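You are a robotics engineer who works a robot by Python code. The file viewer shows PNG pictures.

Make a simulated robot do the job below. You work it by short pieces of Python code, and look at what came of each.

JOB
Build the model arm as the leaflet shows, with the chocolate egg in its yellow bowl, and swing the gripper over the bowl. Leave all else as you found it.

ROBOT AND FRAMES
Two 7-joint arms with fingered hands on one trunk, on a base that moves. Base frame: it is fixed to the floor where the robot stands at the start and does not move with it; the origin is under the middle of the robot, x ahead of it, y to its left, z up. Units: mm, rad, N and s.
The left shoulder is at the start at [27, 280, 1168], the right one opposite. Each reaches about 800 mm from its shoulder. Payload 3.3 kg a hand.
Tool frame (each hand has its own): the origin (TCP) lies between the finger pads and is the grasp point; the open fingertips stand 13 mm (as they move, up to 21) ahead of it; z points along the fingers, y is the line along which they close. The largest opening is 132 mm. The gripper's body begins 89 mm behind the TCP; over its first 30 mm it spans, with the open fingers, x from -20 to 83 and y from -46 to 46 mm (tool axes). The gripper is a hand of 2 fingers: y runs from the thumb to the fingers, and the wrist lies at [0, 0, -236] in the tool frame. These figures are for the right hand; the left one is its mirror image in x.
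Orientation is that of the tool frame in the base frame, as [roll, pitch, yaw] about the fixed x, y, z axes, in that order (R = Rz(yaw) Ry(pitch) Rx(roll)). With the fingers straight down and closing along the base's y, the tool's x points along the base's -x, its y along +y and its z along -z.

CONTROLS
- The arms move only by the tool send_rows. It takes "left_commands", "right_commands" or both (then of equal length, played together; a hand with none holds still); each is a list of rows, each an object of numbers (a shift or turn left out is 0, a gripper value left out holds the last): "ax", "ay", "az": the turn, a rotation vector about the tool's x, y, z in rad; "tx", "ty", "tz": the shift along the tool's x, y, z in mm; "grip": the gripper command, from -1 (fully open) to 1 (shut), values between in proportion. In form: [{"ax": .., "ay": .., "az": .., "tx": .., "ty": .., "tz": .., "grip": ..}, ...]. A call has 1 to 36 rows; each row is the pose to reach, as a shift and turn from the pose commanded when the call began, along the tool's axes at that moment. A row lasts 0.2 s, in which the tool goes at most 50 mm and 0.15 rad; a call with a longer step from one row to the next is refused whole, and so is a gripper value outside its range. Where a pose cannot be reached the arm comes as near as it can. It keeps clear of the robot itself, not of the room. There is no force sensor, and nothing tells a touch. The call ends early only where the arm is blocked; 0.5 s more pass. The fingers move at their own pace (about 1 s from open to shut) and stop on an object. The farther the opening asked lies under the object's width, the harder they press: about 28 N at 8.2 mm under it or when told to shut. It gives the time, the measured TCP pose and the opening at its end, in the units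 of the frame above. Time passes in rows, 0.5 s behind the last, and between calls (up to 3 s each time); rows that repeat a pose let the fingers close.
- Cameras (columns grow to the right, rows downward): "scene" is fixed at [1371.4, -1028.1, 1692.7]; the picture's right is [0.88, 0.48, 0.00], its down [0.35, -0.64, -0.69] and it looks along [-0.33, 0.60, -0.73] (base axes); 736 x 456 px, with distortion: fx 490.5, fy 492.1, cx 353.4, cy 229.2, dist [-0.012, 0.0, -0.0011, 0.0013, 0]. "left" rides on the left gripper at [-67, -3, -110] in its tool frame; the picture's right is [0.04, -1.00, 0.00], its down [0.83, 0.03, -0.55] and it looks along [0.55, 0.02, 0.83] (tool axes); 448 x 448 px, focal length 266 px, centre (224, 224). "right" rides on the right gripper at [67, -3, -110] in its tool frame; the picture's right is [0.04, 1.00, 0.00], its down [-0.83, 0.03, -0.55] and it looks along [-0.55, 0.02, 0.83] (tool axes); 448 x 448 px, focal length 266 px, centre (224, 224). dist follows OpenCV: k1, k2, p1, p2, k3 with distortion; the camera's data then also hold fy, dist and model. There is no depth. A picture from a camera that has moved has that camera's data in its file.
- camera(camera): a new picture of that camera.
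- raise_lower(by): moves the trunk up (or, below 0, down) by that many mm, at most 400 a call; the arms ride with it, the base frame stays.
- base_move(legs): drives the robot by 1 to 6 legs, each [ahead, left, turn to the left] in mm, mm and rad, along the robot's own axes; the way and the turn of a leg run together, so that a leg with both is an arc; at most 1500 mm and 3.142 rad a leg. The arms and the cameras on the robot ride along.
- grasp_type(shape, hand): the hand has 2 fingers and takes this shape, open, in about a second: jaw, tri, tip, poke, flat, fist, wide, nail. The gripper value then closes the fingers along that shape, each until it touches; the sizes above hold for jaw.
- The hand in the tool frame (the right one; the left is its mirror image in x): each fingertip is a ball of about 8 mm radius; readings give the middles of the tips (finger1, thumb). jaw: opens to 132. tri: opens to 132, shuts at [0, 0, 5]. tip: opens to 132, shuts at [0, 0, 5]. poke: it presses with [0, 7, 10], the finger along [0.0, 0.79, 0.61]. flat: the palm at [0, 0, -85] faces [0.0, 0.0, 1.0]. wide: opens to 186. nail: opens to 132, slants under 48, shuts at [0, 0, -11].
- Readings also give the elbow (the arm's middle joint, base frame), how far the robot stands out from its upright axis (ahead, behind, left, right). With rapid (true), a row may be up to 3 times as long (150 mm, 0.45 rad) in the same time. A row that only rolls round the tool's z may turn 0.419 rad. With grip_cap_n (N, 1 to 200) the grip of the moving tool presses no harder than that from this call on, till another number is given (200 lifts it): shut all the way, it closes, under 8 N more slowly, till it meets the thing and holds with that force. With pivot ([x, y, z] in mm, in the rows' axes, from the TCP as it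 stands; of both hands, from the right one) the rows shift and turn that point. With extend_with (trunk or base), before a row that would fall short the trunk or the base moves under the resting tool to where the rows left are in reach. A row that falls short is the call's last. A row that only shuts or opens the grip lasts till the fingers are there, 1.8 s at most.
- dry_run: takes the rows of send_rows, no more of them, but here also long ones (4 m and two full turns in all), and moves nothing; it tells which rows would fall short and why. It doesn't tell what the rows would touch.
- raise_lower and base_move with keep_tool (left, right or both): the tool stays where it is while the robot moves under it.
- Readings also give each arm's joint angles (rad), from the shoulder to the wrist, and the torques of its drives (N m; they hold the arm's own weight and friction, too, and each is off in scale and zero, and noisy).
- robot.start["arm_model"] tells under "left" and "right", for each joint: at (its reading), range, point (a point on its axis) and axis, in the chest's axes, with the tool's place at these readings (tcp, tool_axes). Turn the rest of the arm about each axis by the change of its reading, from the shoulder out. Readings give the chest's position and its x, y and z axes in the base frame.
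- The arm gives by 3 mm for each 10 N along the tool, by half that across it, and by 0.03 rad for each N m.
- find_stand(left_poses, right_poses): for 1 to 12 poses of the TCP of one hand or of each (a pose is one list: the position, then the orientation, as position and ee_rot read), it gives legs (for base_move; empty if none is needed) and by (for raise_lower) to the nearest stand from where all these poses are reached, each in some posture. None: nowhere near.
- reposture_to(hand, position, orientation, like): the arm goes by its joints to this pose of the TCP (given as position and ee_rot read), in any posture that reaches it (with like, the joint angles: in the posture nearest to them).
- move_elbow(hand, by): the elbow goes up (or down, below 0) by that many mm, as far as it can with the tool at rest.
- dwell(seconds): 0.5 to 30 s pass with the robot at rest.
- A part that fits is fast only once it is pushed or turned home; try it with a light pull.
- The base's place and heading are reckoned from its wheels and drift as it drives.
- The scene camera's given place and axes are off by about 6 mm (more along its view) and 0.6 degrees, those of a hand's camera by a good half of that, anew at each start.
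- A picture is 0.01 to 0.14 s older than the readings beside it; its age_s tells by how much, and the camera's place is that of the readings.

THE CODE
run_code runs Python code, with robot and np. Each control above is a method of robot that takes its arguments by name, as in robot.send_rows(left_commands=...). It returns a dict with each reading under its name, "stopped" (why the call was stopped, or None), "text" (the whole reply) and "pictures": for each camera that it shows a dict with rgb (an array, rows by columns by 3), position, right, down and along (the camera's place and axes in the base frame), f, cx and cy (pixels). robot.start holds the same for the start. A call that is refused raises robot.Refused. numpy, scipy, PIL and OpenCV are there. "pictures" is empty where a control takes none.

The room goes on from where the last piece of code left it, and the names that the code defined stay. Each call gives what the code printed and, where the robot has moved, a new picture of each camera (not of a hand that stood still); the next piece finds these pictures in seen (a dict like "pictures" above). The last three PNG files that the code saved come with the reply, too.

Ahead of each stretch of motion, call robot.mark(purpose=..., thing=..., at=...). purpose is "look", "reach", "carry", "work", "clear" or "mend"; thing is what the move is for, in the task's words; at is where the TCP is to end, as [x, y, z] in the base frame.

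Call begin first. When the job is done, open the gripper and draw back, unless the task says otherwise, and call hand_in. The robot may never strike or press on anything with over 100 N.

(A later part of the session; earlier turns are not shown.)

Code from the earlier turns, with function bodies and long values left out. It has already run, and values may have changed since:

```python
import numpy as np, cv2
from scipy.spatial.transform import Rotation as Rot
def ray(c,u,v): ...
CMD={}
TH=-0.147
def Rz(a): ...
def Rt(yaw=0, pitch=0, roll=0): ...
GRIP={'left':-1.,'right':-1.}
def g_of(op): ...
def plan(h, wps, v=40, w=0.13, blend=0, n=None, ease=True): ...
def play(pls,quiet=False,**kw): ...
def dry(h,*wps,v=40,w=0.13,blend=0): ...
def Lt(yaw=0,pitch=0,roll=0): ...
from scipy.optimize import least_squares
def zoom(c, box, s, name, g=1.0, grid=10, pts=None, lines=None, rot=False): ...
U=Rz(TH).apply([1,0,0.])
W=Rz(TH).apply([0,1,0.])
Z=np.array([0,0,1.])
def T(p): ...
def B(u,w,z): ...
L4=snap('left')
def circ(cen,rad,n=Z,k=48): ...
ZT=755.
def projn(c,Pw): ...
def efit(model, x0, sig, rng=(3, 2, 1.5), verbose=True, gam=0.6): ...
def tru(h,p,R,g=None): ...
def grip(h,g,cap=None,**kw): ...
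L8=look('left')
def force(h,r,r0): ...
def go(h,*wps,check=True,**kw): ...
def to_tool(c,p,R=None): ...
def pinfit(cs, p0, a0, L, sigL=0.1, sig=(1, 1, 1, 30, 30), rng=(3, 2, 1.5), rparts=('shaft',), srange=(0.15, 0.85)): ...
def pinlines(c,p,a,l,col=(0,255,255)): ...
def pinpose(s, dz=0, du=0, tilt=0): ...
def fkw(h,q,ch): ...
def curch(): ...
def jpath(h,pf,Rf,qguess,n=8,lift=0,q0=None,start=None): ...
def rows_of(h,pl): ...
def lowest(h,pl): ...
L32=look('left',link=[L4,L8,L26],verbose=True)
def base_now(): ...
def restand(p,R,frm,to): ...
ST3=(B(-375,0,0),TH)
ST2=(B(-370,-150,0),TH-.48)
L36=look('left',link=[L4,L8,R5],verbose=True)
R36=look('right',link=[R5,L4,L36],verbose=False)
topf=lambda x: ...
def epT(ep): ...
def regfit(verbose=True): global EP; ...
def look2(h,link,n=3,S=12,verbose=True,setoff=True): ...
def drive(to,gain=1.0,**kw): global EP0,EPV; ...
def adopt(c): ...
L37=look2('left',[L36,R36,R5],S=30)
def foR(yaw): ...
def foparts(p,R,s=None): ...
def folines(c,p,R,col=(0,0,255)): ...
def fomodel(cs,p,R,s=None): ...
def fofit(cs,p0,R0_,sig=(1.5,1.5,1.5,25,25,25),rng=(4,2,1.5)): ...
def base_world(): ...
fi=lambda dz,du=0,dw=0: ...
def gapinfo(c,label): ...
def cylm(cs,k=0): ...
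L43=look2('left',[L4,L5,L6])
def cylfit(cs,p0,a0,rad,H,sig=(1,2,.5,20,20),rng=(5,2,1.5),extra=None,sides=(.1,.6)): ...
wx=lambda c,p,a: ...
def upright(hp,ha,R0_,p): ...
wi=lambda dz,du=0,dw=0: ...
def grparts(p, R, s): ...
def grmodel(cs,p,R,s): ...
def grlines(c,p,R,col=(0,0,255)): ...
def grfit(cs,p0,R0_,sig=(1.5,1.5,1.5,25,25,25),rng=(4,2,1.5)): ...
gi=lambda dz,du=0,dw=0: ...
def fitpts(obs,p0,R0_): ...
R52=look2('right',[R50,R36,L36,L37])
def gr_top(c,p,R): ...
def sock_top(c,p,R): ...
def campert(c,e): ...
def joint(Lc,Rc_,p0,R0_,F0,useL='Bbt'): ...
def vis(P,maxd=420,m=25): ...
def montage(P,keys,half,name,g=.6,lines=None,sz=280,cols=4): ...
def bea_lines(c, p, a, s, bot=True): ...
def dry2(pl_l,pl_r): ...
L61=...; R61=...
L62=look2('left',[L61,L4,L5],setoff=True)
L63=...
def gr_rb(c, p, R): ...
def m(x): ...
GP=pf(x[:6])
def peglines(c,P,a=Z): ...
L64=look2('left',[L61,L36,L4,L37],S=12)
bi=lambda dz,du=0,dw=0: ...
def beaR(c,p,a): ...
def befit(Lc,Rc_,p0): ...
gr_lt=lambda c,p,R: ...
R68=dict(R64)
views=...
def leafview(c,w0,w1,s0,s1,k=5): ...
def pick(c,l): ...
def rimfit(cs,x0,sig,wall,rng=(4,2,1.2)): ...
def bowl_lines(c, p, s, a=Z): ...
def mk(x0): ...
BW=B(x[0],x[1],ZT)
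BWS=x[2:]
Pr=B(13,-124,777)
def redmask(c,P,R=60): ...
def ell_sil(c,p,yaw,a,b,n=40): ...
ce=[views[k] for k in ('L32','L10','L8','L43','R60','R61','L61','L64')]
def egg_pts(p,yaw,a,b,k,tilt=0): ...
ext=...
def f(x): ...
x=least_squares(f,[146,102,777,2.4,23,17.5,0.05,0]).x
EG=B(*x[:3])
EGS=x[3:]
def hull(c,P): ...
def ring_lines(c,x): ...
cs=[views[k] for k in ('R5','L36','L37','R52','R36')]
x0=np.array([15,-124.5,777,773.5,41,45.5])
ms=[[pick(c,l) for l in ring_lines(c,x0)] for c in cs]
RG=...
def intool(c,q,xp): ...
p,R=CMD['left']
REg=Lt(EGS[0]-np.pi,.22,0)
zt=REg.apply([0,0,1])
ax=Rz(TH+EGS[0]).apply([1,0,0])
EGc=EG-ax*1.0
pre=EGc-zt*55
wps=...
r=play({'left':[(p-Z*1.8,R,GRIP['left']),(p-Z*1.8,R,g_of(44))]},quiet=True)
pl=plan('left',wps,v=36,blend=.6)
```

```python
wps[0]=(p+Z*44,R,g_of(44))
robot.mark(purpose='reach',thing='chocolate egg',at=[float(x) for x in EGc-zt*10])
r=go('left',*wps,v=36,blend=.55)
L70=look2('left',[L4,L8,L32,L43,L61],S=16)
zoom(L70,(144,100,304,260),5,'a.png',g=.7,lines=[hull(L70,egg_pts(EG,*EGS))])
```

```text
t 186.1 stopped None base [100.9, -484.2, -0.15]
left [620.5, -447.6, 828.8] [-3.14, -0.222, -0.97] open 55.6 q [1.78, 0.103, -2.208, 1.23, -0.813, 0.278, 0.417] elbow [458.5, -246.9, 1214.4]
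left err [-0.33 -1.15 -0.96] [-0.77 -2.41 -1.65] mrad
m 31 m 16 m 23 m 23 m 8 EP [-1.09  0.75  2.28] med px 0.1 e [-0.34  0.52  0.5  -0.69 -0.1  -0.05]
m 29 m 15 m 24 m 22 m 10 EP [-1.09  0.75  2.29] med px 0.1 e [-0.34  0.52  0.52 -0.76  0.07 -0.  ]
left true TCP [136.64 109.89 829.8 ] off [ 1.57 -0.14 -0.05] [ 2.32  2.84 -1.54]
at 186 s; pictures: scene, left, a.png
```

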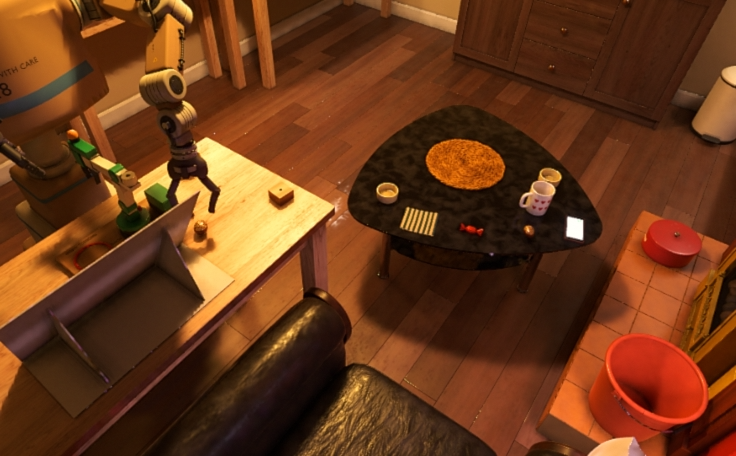

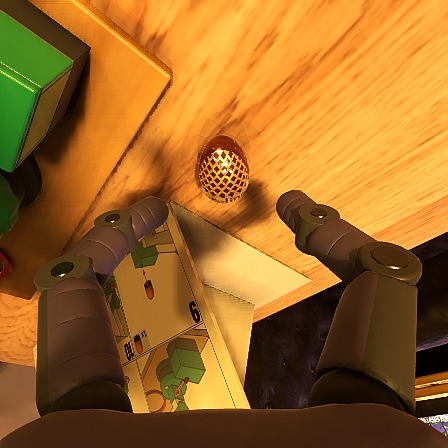

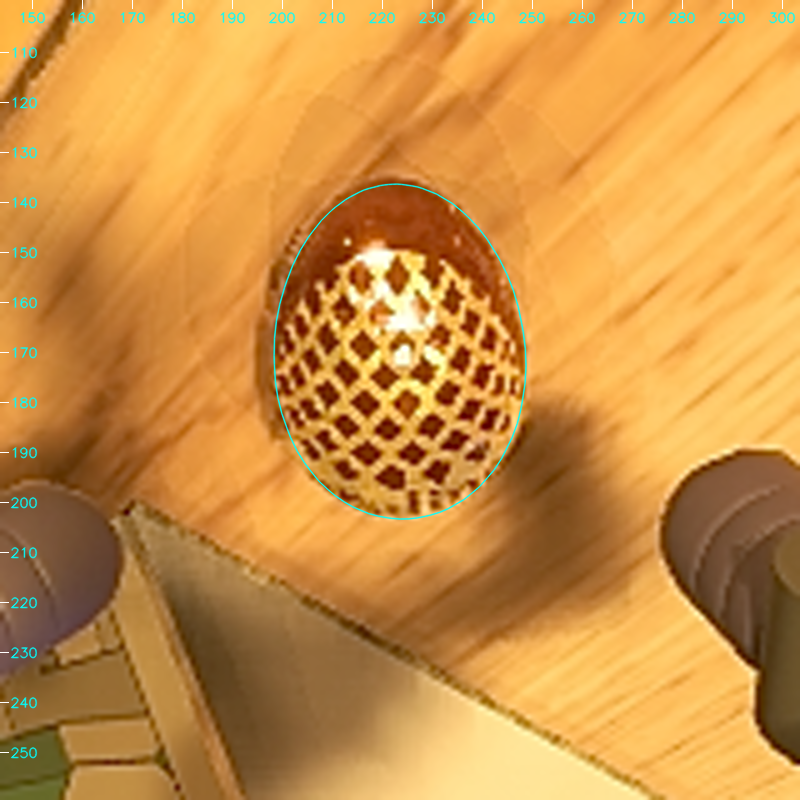

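```python
EGc=EG-ax*1.8
wp=tru('left',EGc-zt*9.3,REg,g_of(48))
r=go('left',wp,v=16)
L71=look2('left',[L70,L8],S=8)
d=L71['R'].inv().apply(EGc-L71['P']);print(d,L71['tips'])
if abs(d[0])<1.6 and abs(d[1])<2.5 and 7<d[2]<11:
    r=grip('left',1,9)
    L72=look2('left',[L71],S=8)
    zoom(L72,(154,130,294,270),6,'a.png',g=.7,lines=[hull(L72,egg_pts(EG,*EGS))])
```

```text
t 187.4 stopped None base [100.9, -484.2, -0.15]
left [630.1, -456.3, 785.0] [3.141, -0.22, -0.97] open 48.8 q [1.632, 0.033, -2.201, 1.023, -0.806, 0.276, 0.321] elbow [454.2, -265.0, 1172.9]
left err [ 1.59 -0.83 -0.11] [-2.65 -2.36 -0.59] mrad
m 70 m 11 EP [-1.13  0.77  2.31] med px 0.1 e [-0.92  0.31 -0.25  0.3  -0.5   0.38]
left true TCP [146.21 102.54 785.14] off [ 0.85 -0.49 -0.03] [ 2.24  2.25 -2.93]
[-0.11  0.79  9.25] [[ -0.2  32.3   5.2]
 [ -0.7 -33.    4.1]]
t 188.8 stopped None base [100.9, -484.2, -0.15]
left [630.1, -456.3, 785.0] [3.14, -0.219, -0.969] open 32.2 q [1.634, 0.033, -2.201, 1.025, -0.805, 0.276, 0.323] elbow [454.2, -265.0, 1172.9]
left err [ 1.59 -0.83 -0.11] [-2.38 -0.99  0.2 ] mrad
tips [[0.2, 22.7, 5.2], [-0.8, -22.6, 3.8]]
m 114 EP [-1.16  0.78  2.32] med px 0.1 e [-0.78  0.19 -0.3   0.3  -0.71 -0.11]
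left true TCP [146.22 102.46 785.06] off [ 0.86 -0.41  0.04] [ 1.84  2.08 -2.77]
at 189 s; pictures: scene, left, a.png
```

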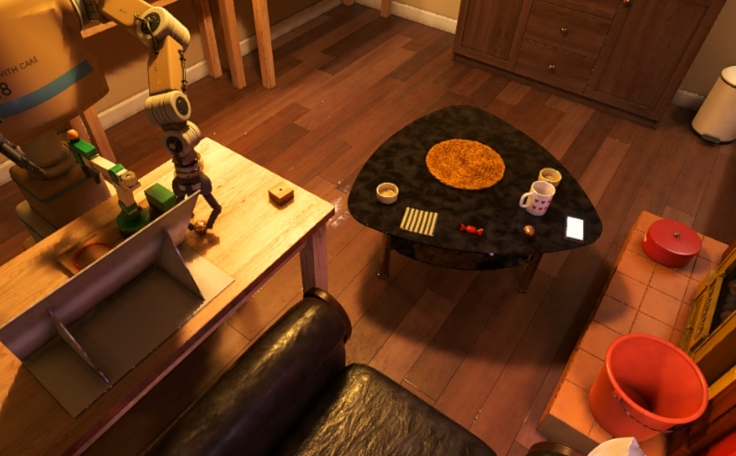

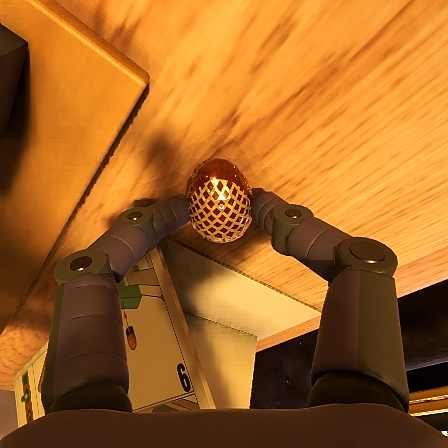

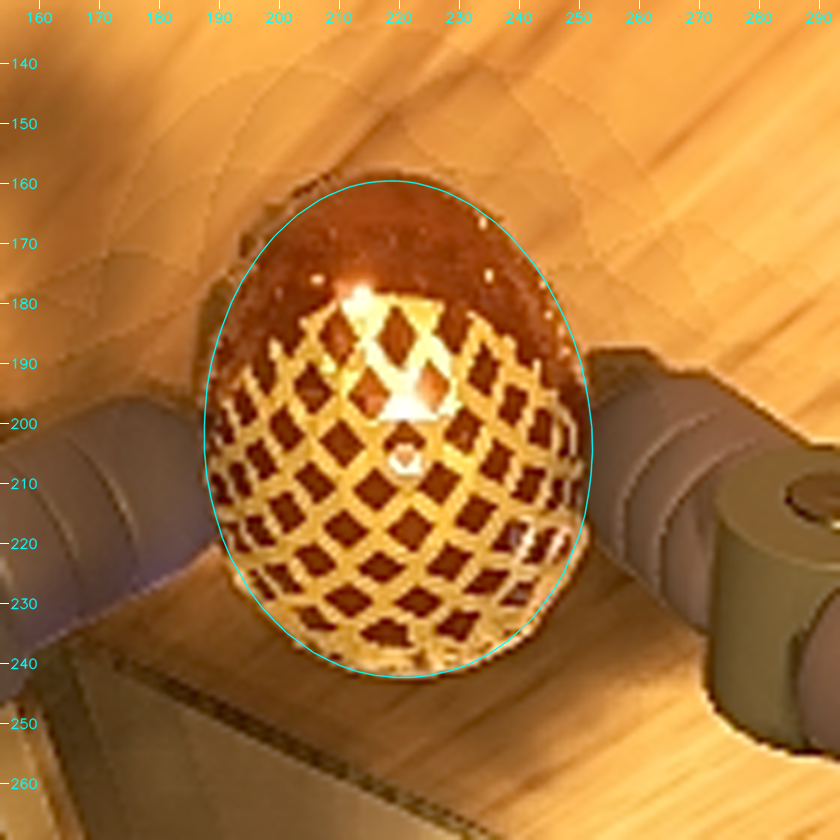

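```python
egg_hp,egg_hR=to_tool(L72,EG,Rz(TH+EGS[0]))
RB=Lt(-.45,0,0);yv=RB.apply([0,1,0])
drop=BW-yv*1.2+Z*38.5
p,R=CMD['left']
wps=[(p+Z*30-U*4+W*4,R),(B(70,185,850),Lt(-.68,.14,0)),tru('left',drop+Z*42+U*25-W*8,RB),tru('left',drop+Z*26,RB)]
pl=plan('left',wps,v=32,blend=.7);print([T(q[0]).round(0).tolist() for q in pl])
robot.mark(purpose='carry',thing='chocolate egg into the yellow bowl',at=[float(x) for x in drop])
r=go('left',*wps,v=32,blend=.7)
L73=look2('left',[L61,L4,L62],S=12)
zoom(L73,(104,60,344,300),3.5,'a.png',g=.7,lines=bowl_lines(L73,BW,BWS)+[hull(L73,L73['P']+L73['R'].apply(L72['R'].inv().apply(egg_pts(EG,*EGS)-L72['P'])))])
print(r['left_fingertips'])
```

```text
[[145.0, 104.0, 800.0], [132.0, 118.0, 819.0], [113.0, 139.0, 830.0], [93.0, 160.0, 839.0], [72.0, 181.0, 847.0], [47.0, 197.0, 848.0], [19.0, 211.0, 846.0], [-8.0, 225.0, 844.0], [-36.0, 239.0, 841.0], [-62.0, 250.0, 832.0], [-74.0, 254.0, 824.0]]
t 192.0 stopped None base [100.9, -484.2, -0.15]
left [431.2, -272.7, 824.0] [3.138, 0.003, -0.609] open 31.8 q [1.866, 0.632, -2.161, 2.236, -1.098, -0.089, 1.061] elbow [434.0, -95.7, 1223.4]
left err [-0.34 -0.08 -0.34] [-3.11  2.44 -9.22] mrad
m 51 m 70 m 33 EP [-1.14  0.78  2.36] med px 0.1 e [ 0.52  0.03 -0.04 -0.06  0.78  1.39]
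left true TCP [-75.96 254.4  823.94] off [ 1.42 -0.4   0.39] [ 3.92 -0.77  4.92]
[[0.2, 22.7, 5.2], [-0.8, -22.6, 3.8]]
at 192 s; pictures: scene, left, a.png
```

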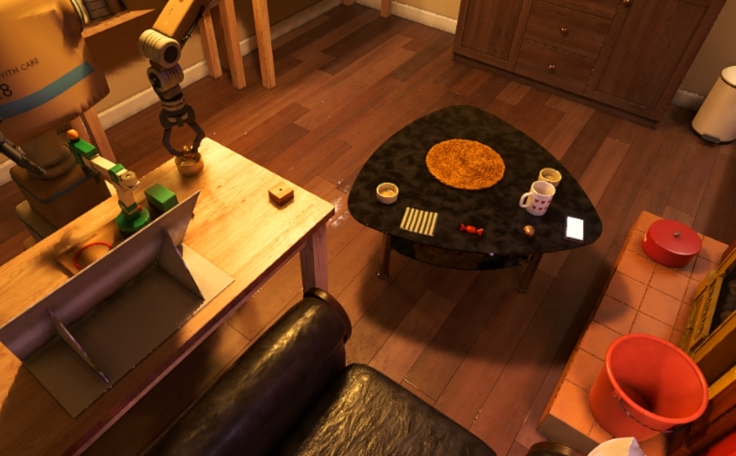

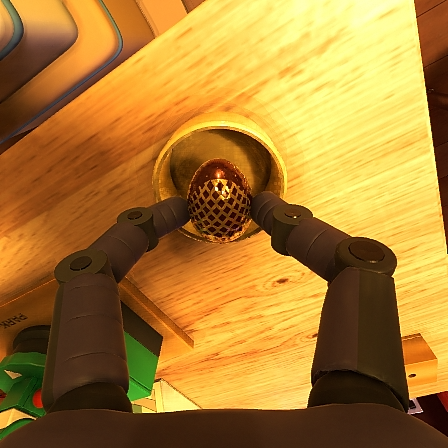

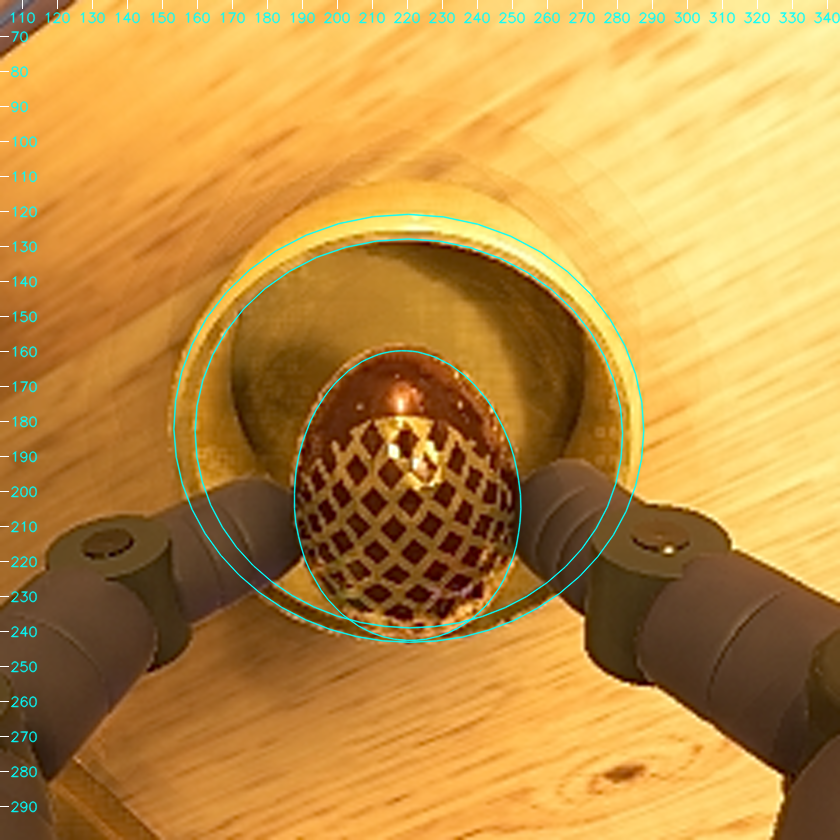

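```python
wp=tru('left',drop,RB)
r0=r
r=go('left',wp,v=9,ease=False)
force('left',r,r0)
robot.mark(purpose='clear',thing='chocolate egg',at=[float(x) for x in wp[0]])
r=grip('left',g_of(36))
L74=look2('left',[L73,L61],S=8)
zoom(L74,(104,70,344,310),3.5,'a.png',g=.6,lines=bowl_lines(L74,BW,BWS))
```

```text
t 193.0 stopped None base [100.9, -484.2, -0.15]
left [432.3, -271.4, 798.3] [-3.139, 0.0, -0.599] open 31.5 q [1.787, 0.613, -2.18, 2.187, -1.073, -0.155, 1.037] elbow [438.6, -98.3, 1204.7]
left err [ 0.2   1.21 -0.39] [-1.77 -0.68 -6.93] mrad
push force (u,w,z) [ 0.16 -1.52 -2.65]
t 193.6 stopped None base [100.9, -484.2, -0.15]
left [432.4, -273.5, 799.4] [-3.141, -0.001, -0.599] open 33.8 q [1.789, 0.614, -2.178, 2.187, -1.072, -0.155, 1.035] elbow [437.8, -99.4, 1205.1]
left err [ 0.3  -0.89  0.71] [-3.99 -0.39 -6.93] mrad
tips [[-0.4, 22.5, 3.3], [0.4, -23.6, 3.5]]
m 136 m 44 EP [-1.16  0.79  2.4 ] med px 0.1 e [-0.54  0.35 -0.02  0.08  0.91  0.63]
left true TCP [-75.55 253.91 799.36] off [ 1.65  0.15 -0.67] [ 3.18 -0.12  4.69]
at 194 s; pictures: scene, left, a.png
```

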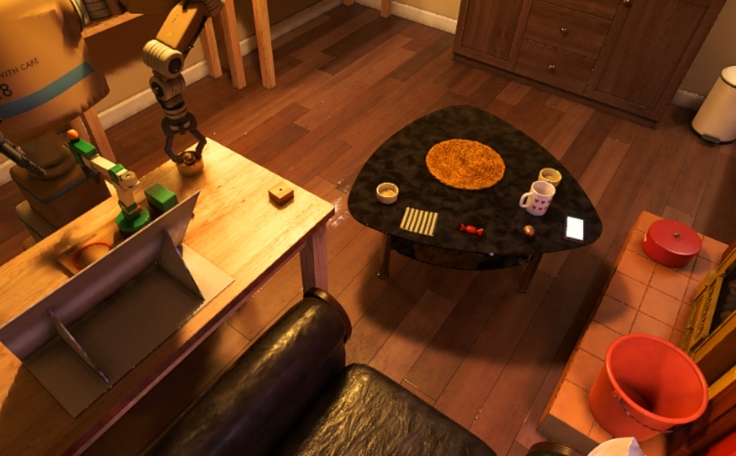

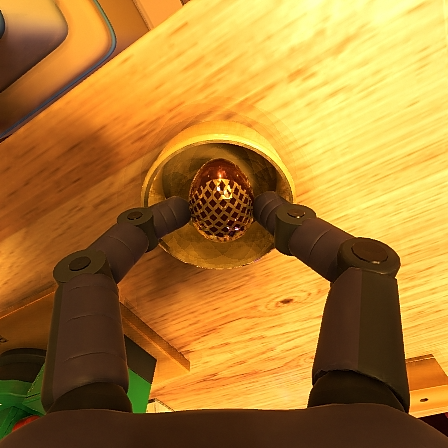

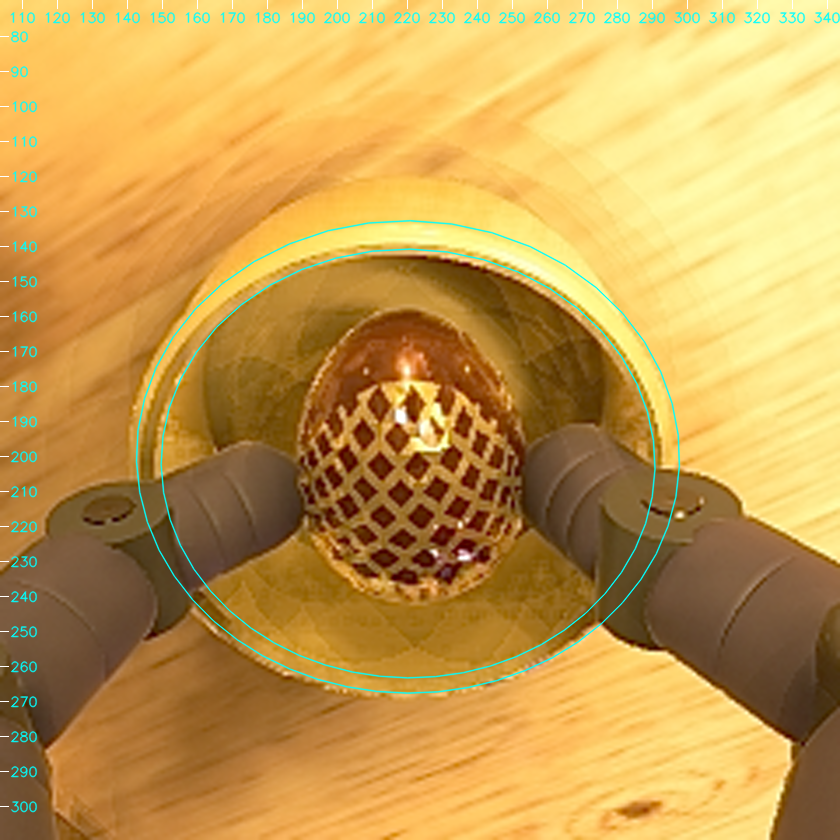

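```python
p,R=CMD['left']
robot.mark(purpose='mend',thing='chocolate egg, fingers too deep in the bowl to open',at=[float(x) for x in p+Z*5])
r=play({'left':[(p,R,g_of(27)),(p+Z*5,R,g_of(27)),(p+Z*5,R,g_of(38))]},grip_cap_n=9)
print(r['left_fingertips'])
L75=look2('left',[L73,L61],S=8)
zoom(L75,(104,70,344,310),3.5,'a.png',g=.6,lines=bowl_lines(L75,BW,BWS))
```

```text
t 195.4 stopped None base [100.9, -484.2, -0.15]
left [431.8, -274.5, 803.6] [-3.139, -0.001, -0.597] open 37.4 q [1.801, 0.616, -2.175, 2.199, -1.08, -0.148, 1.047] elbow [435.2, -96.9, 1212.2]
left err [-0.3  -1.89 -0.09] [-2.33 -1.51 -4.93] mrad
[[0.3, 26.0, 5.3], [0.6, -26.0, 4.5]]
m 136 m 41 EP [-1.17  0.83  2.37] med px 0.1 e [-0.24  0.99  0.39  0.39  0.33 -0.57]
left true TCP [-76.12 254.26 803.51] off [ 2.16 -0.28  0.18] [1.81 0.76 4.48]
at 196 s; pictures: scene, left, a.png
```

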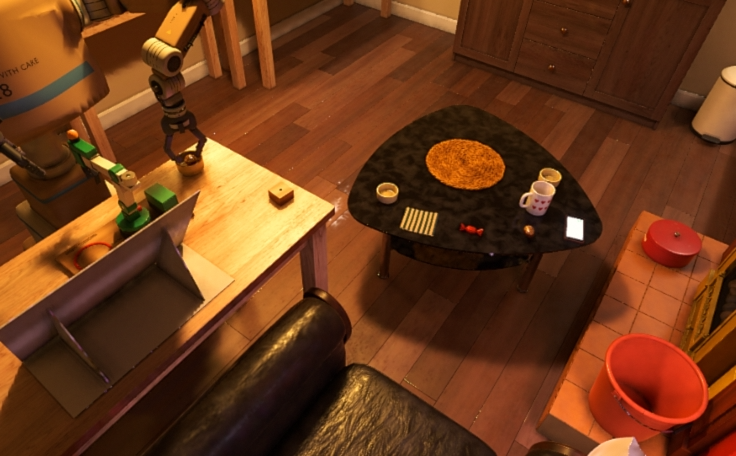

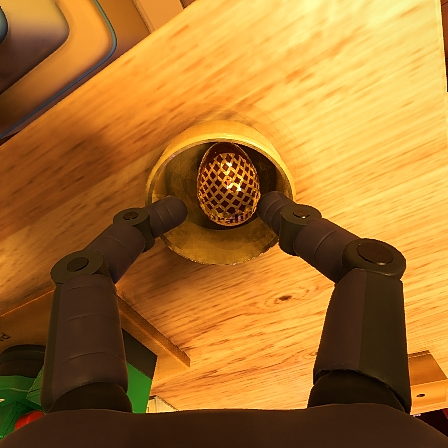

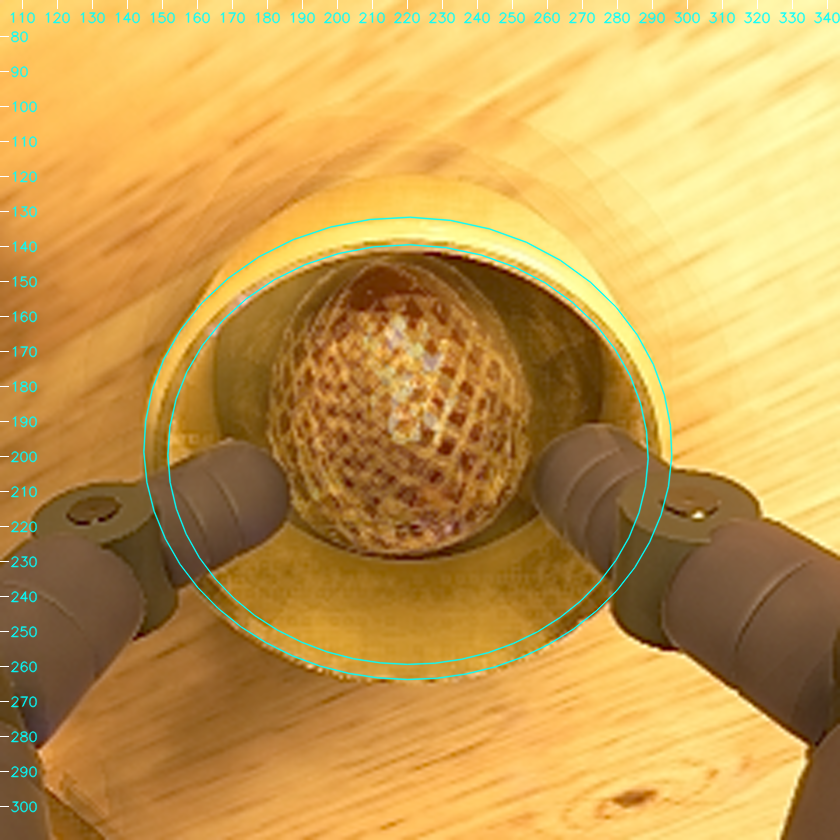

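```python
cs=[L75]
x=efit(lambda x:[(L75,l[k]) for l,k in zip(bowl_lines(L75,BW+x[0]*U+x[1]*W,BWS),[projn(L75,l)[:,1]<190 for l in bowl_lines(L75,BW,BWS)])],[0,0],[2,2],rng=(2.5,1.5))
BW2=BW+x[0]*U+x[1]*W
top=tru('left',BW2+Z*55,RB);low=tru('left',BW2+Z*30,RB)
robot.mark(purpose='reach',thing='yellow bowl with the egg',at=[float(x) for x in low[0]])
r=play({'left':[(top[0]-Z*2,top[1],g_of(42)),(top[0],top[1],g_of(72)),(top[0],top[1],g_of(96)),(top[0]-Z*12,top[1],g_of(96)),(low[0],low[1],g_of(96))]})
print(r['left_fingertips'])
L76=look2('left',[L73,L75],S=8)
print(L76['R'].inv().apply(BW2-L76['P']))
zoom(L76,(84,70,364,330),3,'a.png',g=.6,lines=bowl_lines(L76,BW2,BWS))
```

```text
fit [0.55, -0.47] med res 0.32
t 198.1 stopped None base [100.9, -484.2, -0.15]
left [432.4, -274.5, 788.9] [-3.139, 0.0, -0.597] open 92.4 q [1.752, 0.606, -2.176, 2.161, -1.066, -0.176, 1.021] elbow [439.6, -105.0, 1196.4]
left err [-0.24 -0.48 -1.07] [ 0.34 -2.21 -4.48] mrad
[[-0.7, 55.9, 4.8], [-0.2, -56.1, 4.6]]
m 127 m 130 EP [-1.18  0.83  2.35] med px 0.1 e [-0.17  0.12 -0.05  0.44  1.05 -0.62]
left true TCP [-74.63 253.26 788.87] off [ 1.36 -0.48  1.1 ] [-1.45  0.98  4.36]
[-0.49  0.7  29.08]
at 198 s; pictures: scene, left, a.png
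```

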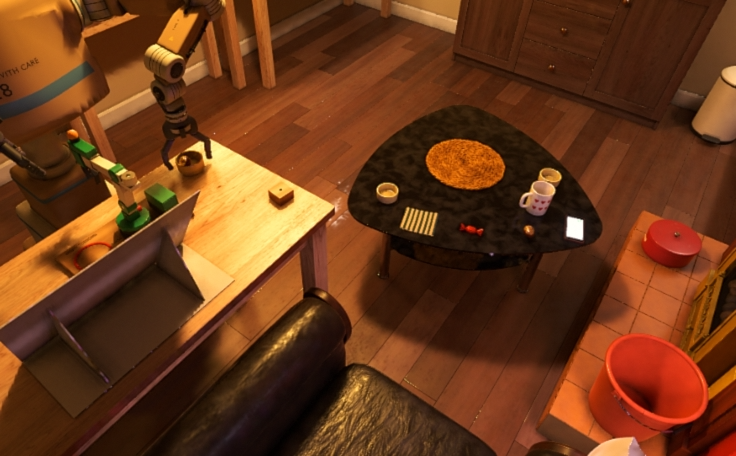

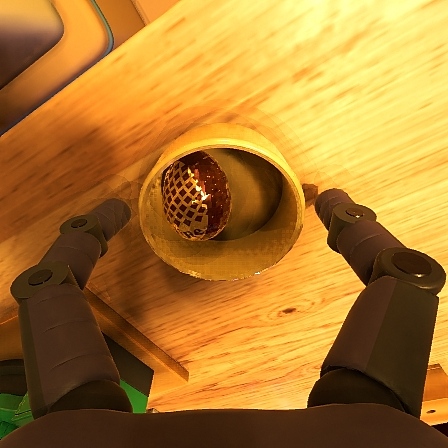

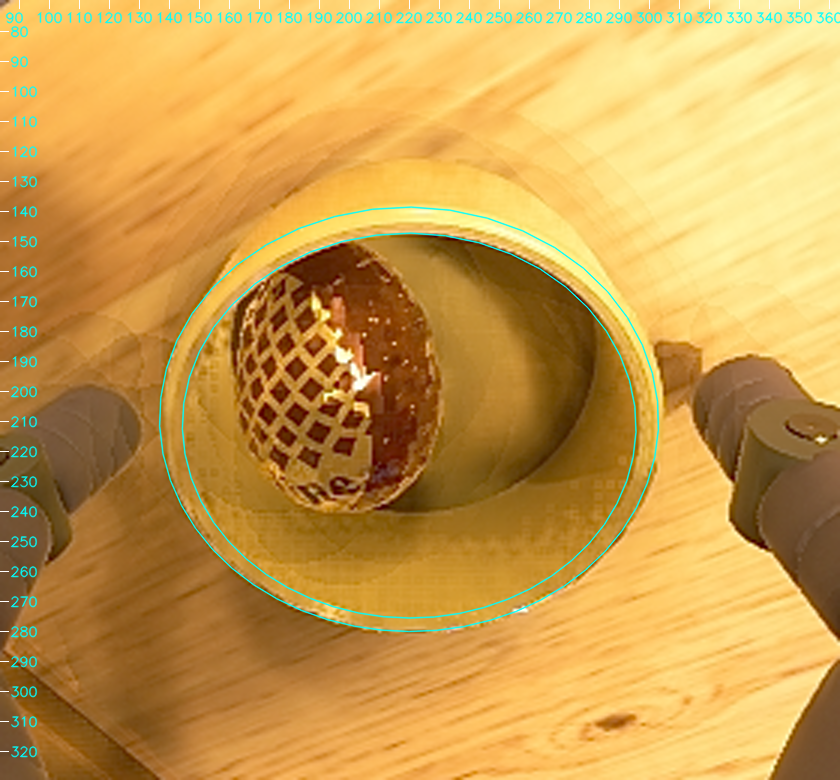

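```python
r=grip('left',1,18)
L77=look2('left',[L76],S=8)
x=efit(lambda x:[(L77,l) for l in bowl_lines(L77,BW2+x[0]*U+x[1]*W,BWS)],[0,0],[2,2],rng=(2.5,1.5))
bw_hp,_=to_tool(L77,BW2+x[0]*U+x[1]*W);bw_ha=L77['R'].inv().apply(Z);print(bw_hp)
print(ST3,ST2,base_world(r) if base_world.__code__.co_argcount else base_world())
print(r['text'])
```

```text
t 200.0 stopped None base [100.9, -484.2, -0.15]
left [432.6, -274.5, 789.0] [-3.139, -0.001, -0.597] open 69.5 q [1.752, 0.607, -2.176, 2.162, -1.066, -0.178, 1.021] elbow [439.6, -105.0, 1196.4]
left err [-0.04 -0.48 -0.97] [-0.22 -3.04 -4.48] mrad
tips [[0.0, 41.0, 4.9], [0.3, -44.9, 5.3]]
m 130 EP [-1.19  0.83  2.3 ] med px 0.1 e [-0.16 -0.09 -0.1  -0.19 -0.1  -1.51]
left true TCP [-74.41 253.09 788.93] off [ 1.17 -0.29  1.04] [-0.09  3.4   5.2 ]
fit [-0.03, 0.26] med res 0.28
[-0.98  0.43 29.14]
(array([  97.04, -480.07,    0.  ]), -0.147) (array([  80.02, -629.19,    0.  ]), -0.627) (array([  99.6 , -484.21,    0.  ]), np.float64(-0.1476994035687903))
t: 200.0
left_position: [432.6, -274.5, 789.0]
left_ee_rot: [-3.139, -0.001, -0.597]
left_opening: 69.5
left_shape: jaw
left_fingertips: [[0.0, 41.0, 4.9], [0.3, -44.9, 5.3]]
left_joint angles: [1.752, 0.607, -2.176, 2.162, -1.066, -0.178, 1.021]
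left_joint torques: [10.74, 0.31, 4.82, 0.19, 0.06, 0.15, -0.03]
left_elbow: [439.6, -105.0, 1196.4]
right_position: [367.2, -640.8, 1011.6]
right_ee_rot: [-3.138, 0.399, -1.791]
right_opening: 79.1
right_shape: jaw
right_fingertips: [[0.4, 46.5, 4.7], [0.2, -47.4, 5.3]]
right_joint angles: [2.388, 0.62, -1.993, 2.361, -0.747, 0.36, 0.38]
right_joint torques: [9.77, -1.41, 3.98, -2.76, 0.54, -0.15, -0.02]
right_elbow: [245.9, -940.3, 1347.8]
left joints allow a turn about the tool's z of: [4.014, -1.92]
trunk travel left (down, up): [-458.0, 303.0]
robot x, y, heading: [100.9, -484.2, -0.15]
stands out: [360.0, 301.0, 499.0, 497.0]
chest position: [111.6, -484.7, 1174.0]
chest axes: [[0.9885, -0.1472, -0.0348], [0.1473, 0.9891, -0.0002], [0.0344, -0.0049, 0.9994]]
at 200 s; pictures: scene, left
```

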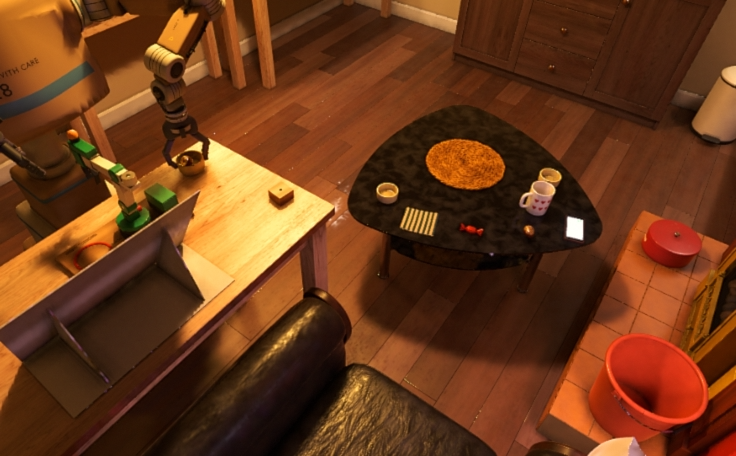

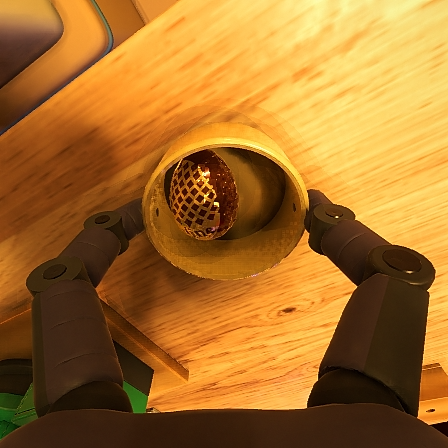

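```python
cur=base_world();ST4=(cur[0]-W*105,cur[1])
RING=B(RG[0],RG[1],774.6)
bwi=lambda dz,du=0,dw=0,R=RB:upright(bw_hp,bw_ha,R,RING+Z*dz+U*du+W*dw)
sh=W*105
wps=[(CMD['left'][0]+Z*45,RB),(B(-35,195,1050),RB),(B(-5,-20,1055)+sh,RB),(B(14,-118,1035)+sh,RB),(bwi(0)[0]+sh,RB)]
dry('left',*wps,v=45)
rr=robot.dry_run(right_commands=rows_of('right',plan('right',[(B(-68,0,1030)+sh,Rt(0,0,0)),(B(-68,0,984)+sh,Rt(0,0,0)),(B(-44,-56,984)+sh,Rt(.785,0,0)),(B(14.5,-80,984)+sh,Rt(1.57,0,0))],v=45)));print(rr['text'])
```

```text
left hand would fall short: row 11, 12, 13, 14, 15, 16, 17 (row 11: the arm would meet the robot's body; short by 7.0 mm and 0.0 rad; the last pose is in reach with the trunk moved by -250.0 mm; with extend_with the robot looks for a place from which the rows are in reach)
left fingertips at the last pose, as now bent (base frame): [[461.0, -590.0, 800.0], [509.0, -519.0, 800.0]]
right hand would fall short: row 10, 11, 12, 13, 14, 15, 16, 17, 18, 19, 20, 21, 22, 23, 24, 25, 26 (row 10: the arm would meet the robot's body; short by 13.0 mm and 0.087 rad; no clear posture reaches the last pose from here; it does with the base 71.0 mm ahead and 71.0 to the left; it does with the tool turned by [0.209, 0.157, 0.0] rad about the base axes; with extend_with the robot looks for a place from which the rows are in reach)
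right fingertips at the last pose, as now bent (base frame): [[440.0, -505.0, 979.0], [534.0, -519.0, 979.0]]
at 200 s; pictures: scene
```

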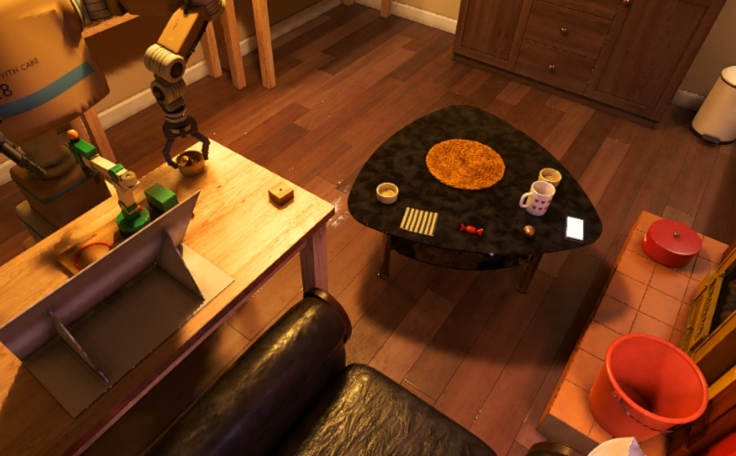

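```python
rpark=(B(-80,-195,1030),Rt(.7,.05,0),g_of(70))
pl_r=plan('right',[rpark],v=25,w=.13)
pl_l=plan('left',wps,v=45)
dry2(pl_l,pl_r)
pl_l2=plan('left',[(CMD['left'][0]+Z*200+W*60,RB)],v=45)
pl_r2=plan('right',[rpark,(B(-68,0,1030)+sh,Rt(0,0,0)),(B(-68,0,984)+sh,Rt(0,0,0)),(B(-44,-56,984)+sh,Rt(.785,0,0)),(B(14.5,-80,984)+sh,Rt(1.57,0,0))],v=45,w=.2)
print(len(pl_r2));dry2(pl_l2,pl_r2)
```

```text
left hand would fall short: row 11, 12, 13, 14, 15, 16, 17 (row 11: the arm would meet the robot's body; short by 8.0 mm and 0.0 rad; the last pose is in reach with the trunk moved by -250.0 mm; with extend_with the robot looks for a place from which the rows are in reach)
left fingertips at the last pose, as now bent (base frame): [[461.0, -590.0, 800.0], [509.0, -519.0, 800.0]]
right fingertips at the last pose, as now bent (base frame): [[336.0, -675.0, 1025.0], [386.0, -756.0, 1025.0]]
21
right hand would fall short: row 10, 11, 12, 13, 14, 15, 16, 17, 18, 19, 20, 21 (row 10: the arm would meet the robot's body; short by 14.0 mm and 0.035 rad; no clear posture reaches the last pose from here; it does with the base 71.0 mm ahead and 71.0 to the left; it does with the tool turned by [0.209, 0.157, 0.0] rad about the base axes; with extend_with the robot looks for a place from which the rows are in reach)
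left fingertips at the last pose, as now bent (base frame): [[418.0, -249.0, 985.0], [467.0, -178.0, 985.0]]
right fingertips at the last pose, as now bent (base frame): [[440.0, -505.0, 979.0], [534.0, -519.0, 979.0]]
at 200 s; pictures: scene
```

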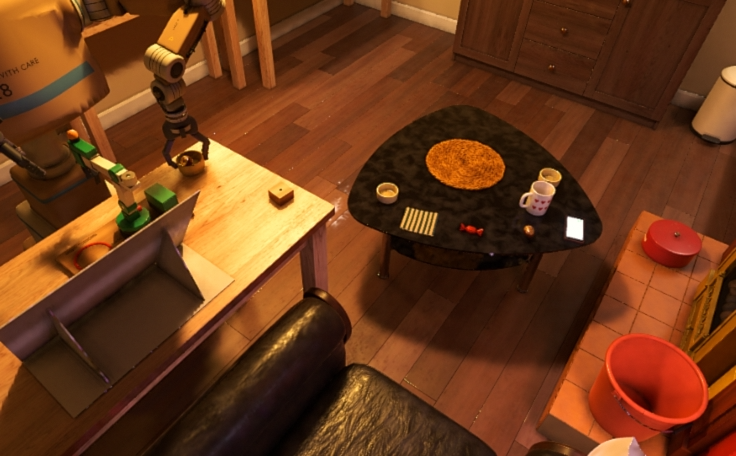

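```python
def test_stand(ST,verbose=True):
    back=lambda p,R:restand(p,R,ST,cur)
    dth=ST[1]-cur[1];RB2=Rz(dth)*RB
    hi=(B(-40,215,1050),RB);hw=restand(*hi,cur,ST);print('after drive',T(hw[0]))
    w=[(CMD['left'][0]+Z*45,RB),hi,back(B(-5,-20,1053),RB2),back(B(14,-118,1035),RB2),back(RING+Z*29,RB2)]
    dry('left',*w,v=45)
    w=[hi,back(B(14,-118,1035),RB2),back(B(-60,-30,1060),Lt(-1.3,.2,0)),back(B(-86,35,1040),Lt(-1.57,.3,0)),back(B(-86,25,984),Lt(-1.57,.3,0)),back(B(-72,-53,984),Lt(-.785,.3,0)),back(B(-10,-98,984),Lt(0,.3,0))]
    dry('left',*w,v=60,w=.2)
ST4=(cur[0]-W*70,cur[1]-.24)
test_stand(ST4)
```

```text
after drive [   2.48   59.84 1050.  ]
every row is in reach
left fingertips at the last pose, as now bent (base frame): [[468.0, -532.0, 799.0], [516.0, -460.0, 799.0]]
left hand would fall short: row 13, 14, 15, 16 (row 13: joint 4 at its end (1 is at the shoulder); short by 9.0 mm and 0.035 rad; another posture of the arm reaches the last pose; with extend_with the robot looks for a place from which the rows are in reach)
left fingertips at the last pose, as now bent (base frame): [[467.0, -516.0, 979.0], [459.0, -430.0, 979.0]]
at 200 s; pictures: scene
```

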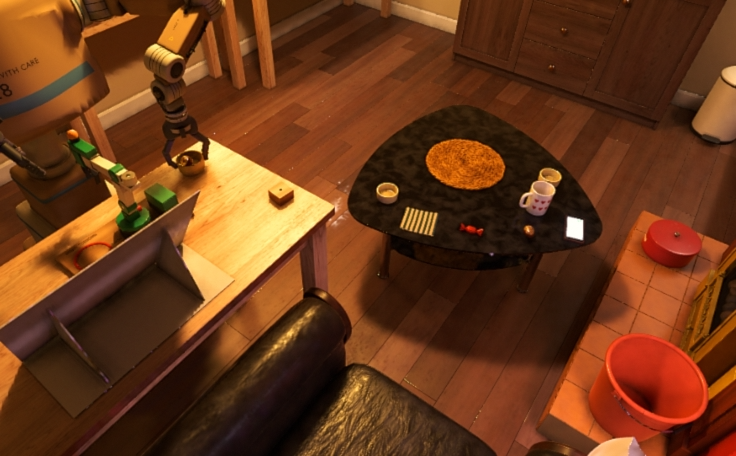

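```python
back=lambda p,R:restand(p,R,ST4,cur)
RB2=Rz(-.24)*RB;hi=(B(-45,220,1052),RB)
w=[hi,back(B(14,-118,1035),RB2),back(B(-40,-30,1060),Lt(-1.2,.1,0)),back(B(-65,35,1040),Lt(-1.57,.1,0)),back(B(-65,25,984),Lt(-1.57,.1,0)),back(B(-58,-39,984),Lt(-.785,.1,0)),back(B(-10,-78,984),Lt(0,.1,0))]
t=dry('left',*w,v=60,w=.2)['text']
assert 'every row is in reach' in t
robot.mark(purpose='carry',thing='yellow bowl with the egg into the red ring',at=[float(x) for x in RING+Z*29])
r=go('left',(CMD['left'][0]+Z*50,RB),hi,v=34,blend=.8)
print(r['left_fingertips'])
```

```text
every row is in reach
left fingertips at the last pose, as now bent (base frame): [[464.0, -496.0, 979.0], [456.0, -410.0, 979.0]]
t 202.4 stopped None base [100.9, -484.2, -0.15]
left [454.6, -310.7, 1050.6] [-3.138, -0.001, -0.598] open 69.5 q [2.506, 0.517, -2.014, 2.084, -1.227, 0.684, 1.061] elbow [358.7, -114.2, 1377.4]
left err [-1.11  0.08 -1.4 ] [ 2.41 -2.85 -1.  ] mrad
[[0.0, 41.0, 4.9], [0.3, -44.9, 5.3]]
at 202 s; pictures: scene, left
```

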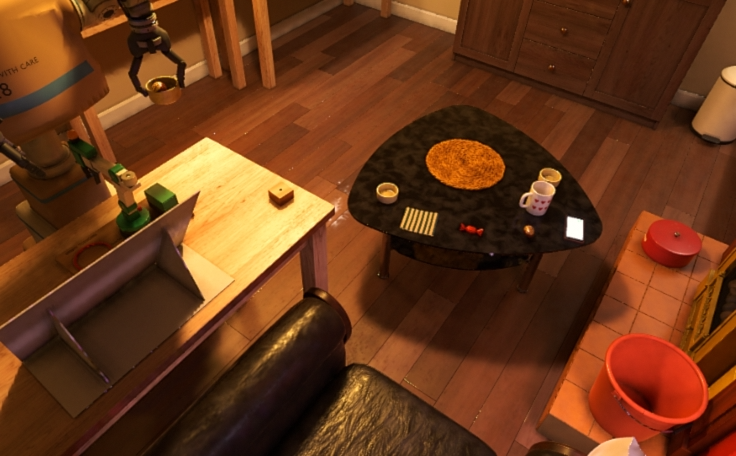

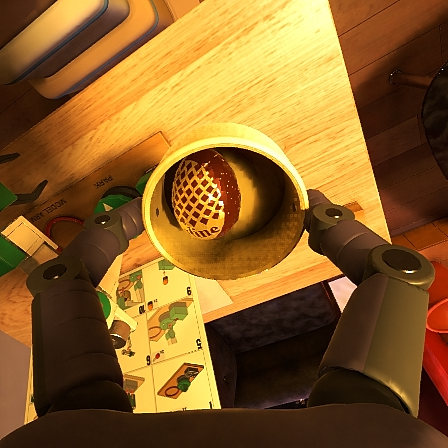

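```python
r=drive(ST4,1.03)
L78=look2('left',[L36,L4,L64,L37],S=24)
R78=look2('right',[R61,R52,R36,L36],S=24)
adopt(L78);adopt(R78)
print(T(base_world()[0]),base_world()[1]-TH)
zoom(L78,(0,0,448,448),2,'a.png',g=.7,grid=50,lines=bowl_lines(L78,L78['P']+L78['R'].apply(bw_hp),BWS)+[circ(RING,46)]+grlines(L78,*GP))
zoom(R78,(0,0,448,448),2,'b.png',g=.7,grid=50,lines=[circ(RING,46)]+grlines(R78,*GP))
```

```text
leg [8.681, -71.575, -0.247]
t 204.0 stopped None base [87.3, -554.5, -0.397]
left [475.1, -475.7, 1051.5] [-3.141, 0.0, -0.847] open 69.5 q [2.505, 0.52, -2.016, 2.082, -1.227, 0.686, 1.056] elbow [428.1, -262.7, 1375.9]
right [307.5, -773.0, 1011.9] [-3.138, 0.398, -2.039] open 79.1 q [2.382, 0.618, -1.995, 2.361, -0.747, 0.354, 0.379] elbow [120.9, -1031.5, 1347.5]
m 81 m 85 m 89 m 29 EP [-0.27  2.57  5.77] med px 0.08 e [ 0.    0.    0.12 -0.29 -0.22  0.01]
m 84 m 88 m 88 m 32 EP [-0.27  2.54  5.81] med px 0.08 e [ 0.    0.    0.12 -0.24 -0.23  0.01]
left true TCP [  -2.94   62.09 1051.18] off [ 0.92 -2.55  0.32] [ 0.55  0.44 -4.01]
m 53 m 17 m 73 m 39 EP [-0.54  2.21  5.39] med px 0.09 e [-0.22 -0.3   0.25  0.17 -0.65 -0.37]
m 50 m 15 m 57 m 37 EP [-0.49  2.2   5.42] med px 0.08 e [-0.17 -0.31  0.25  0.28 -0.25 -0.4 ]
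right true TCP [-122.46 -258.02 1012.56] off [-1.56 -0.7  -0.66] [-1.96  0.68 -4.92]
[-374.13  -74.97    0.  ] -0.2445838423529276
at 204 s; pictures: scene, right, left, a.png, b.png
```

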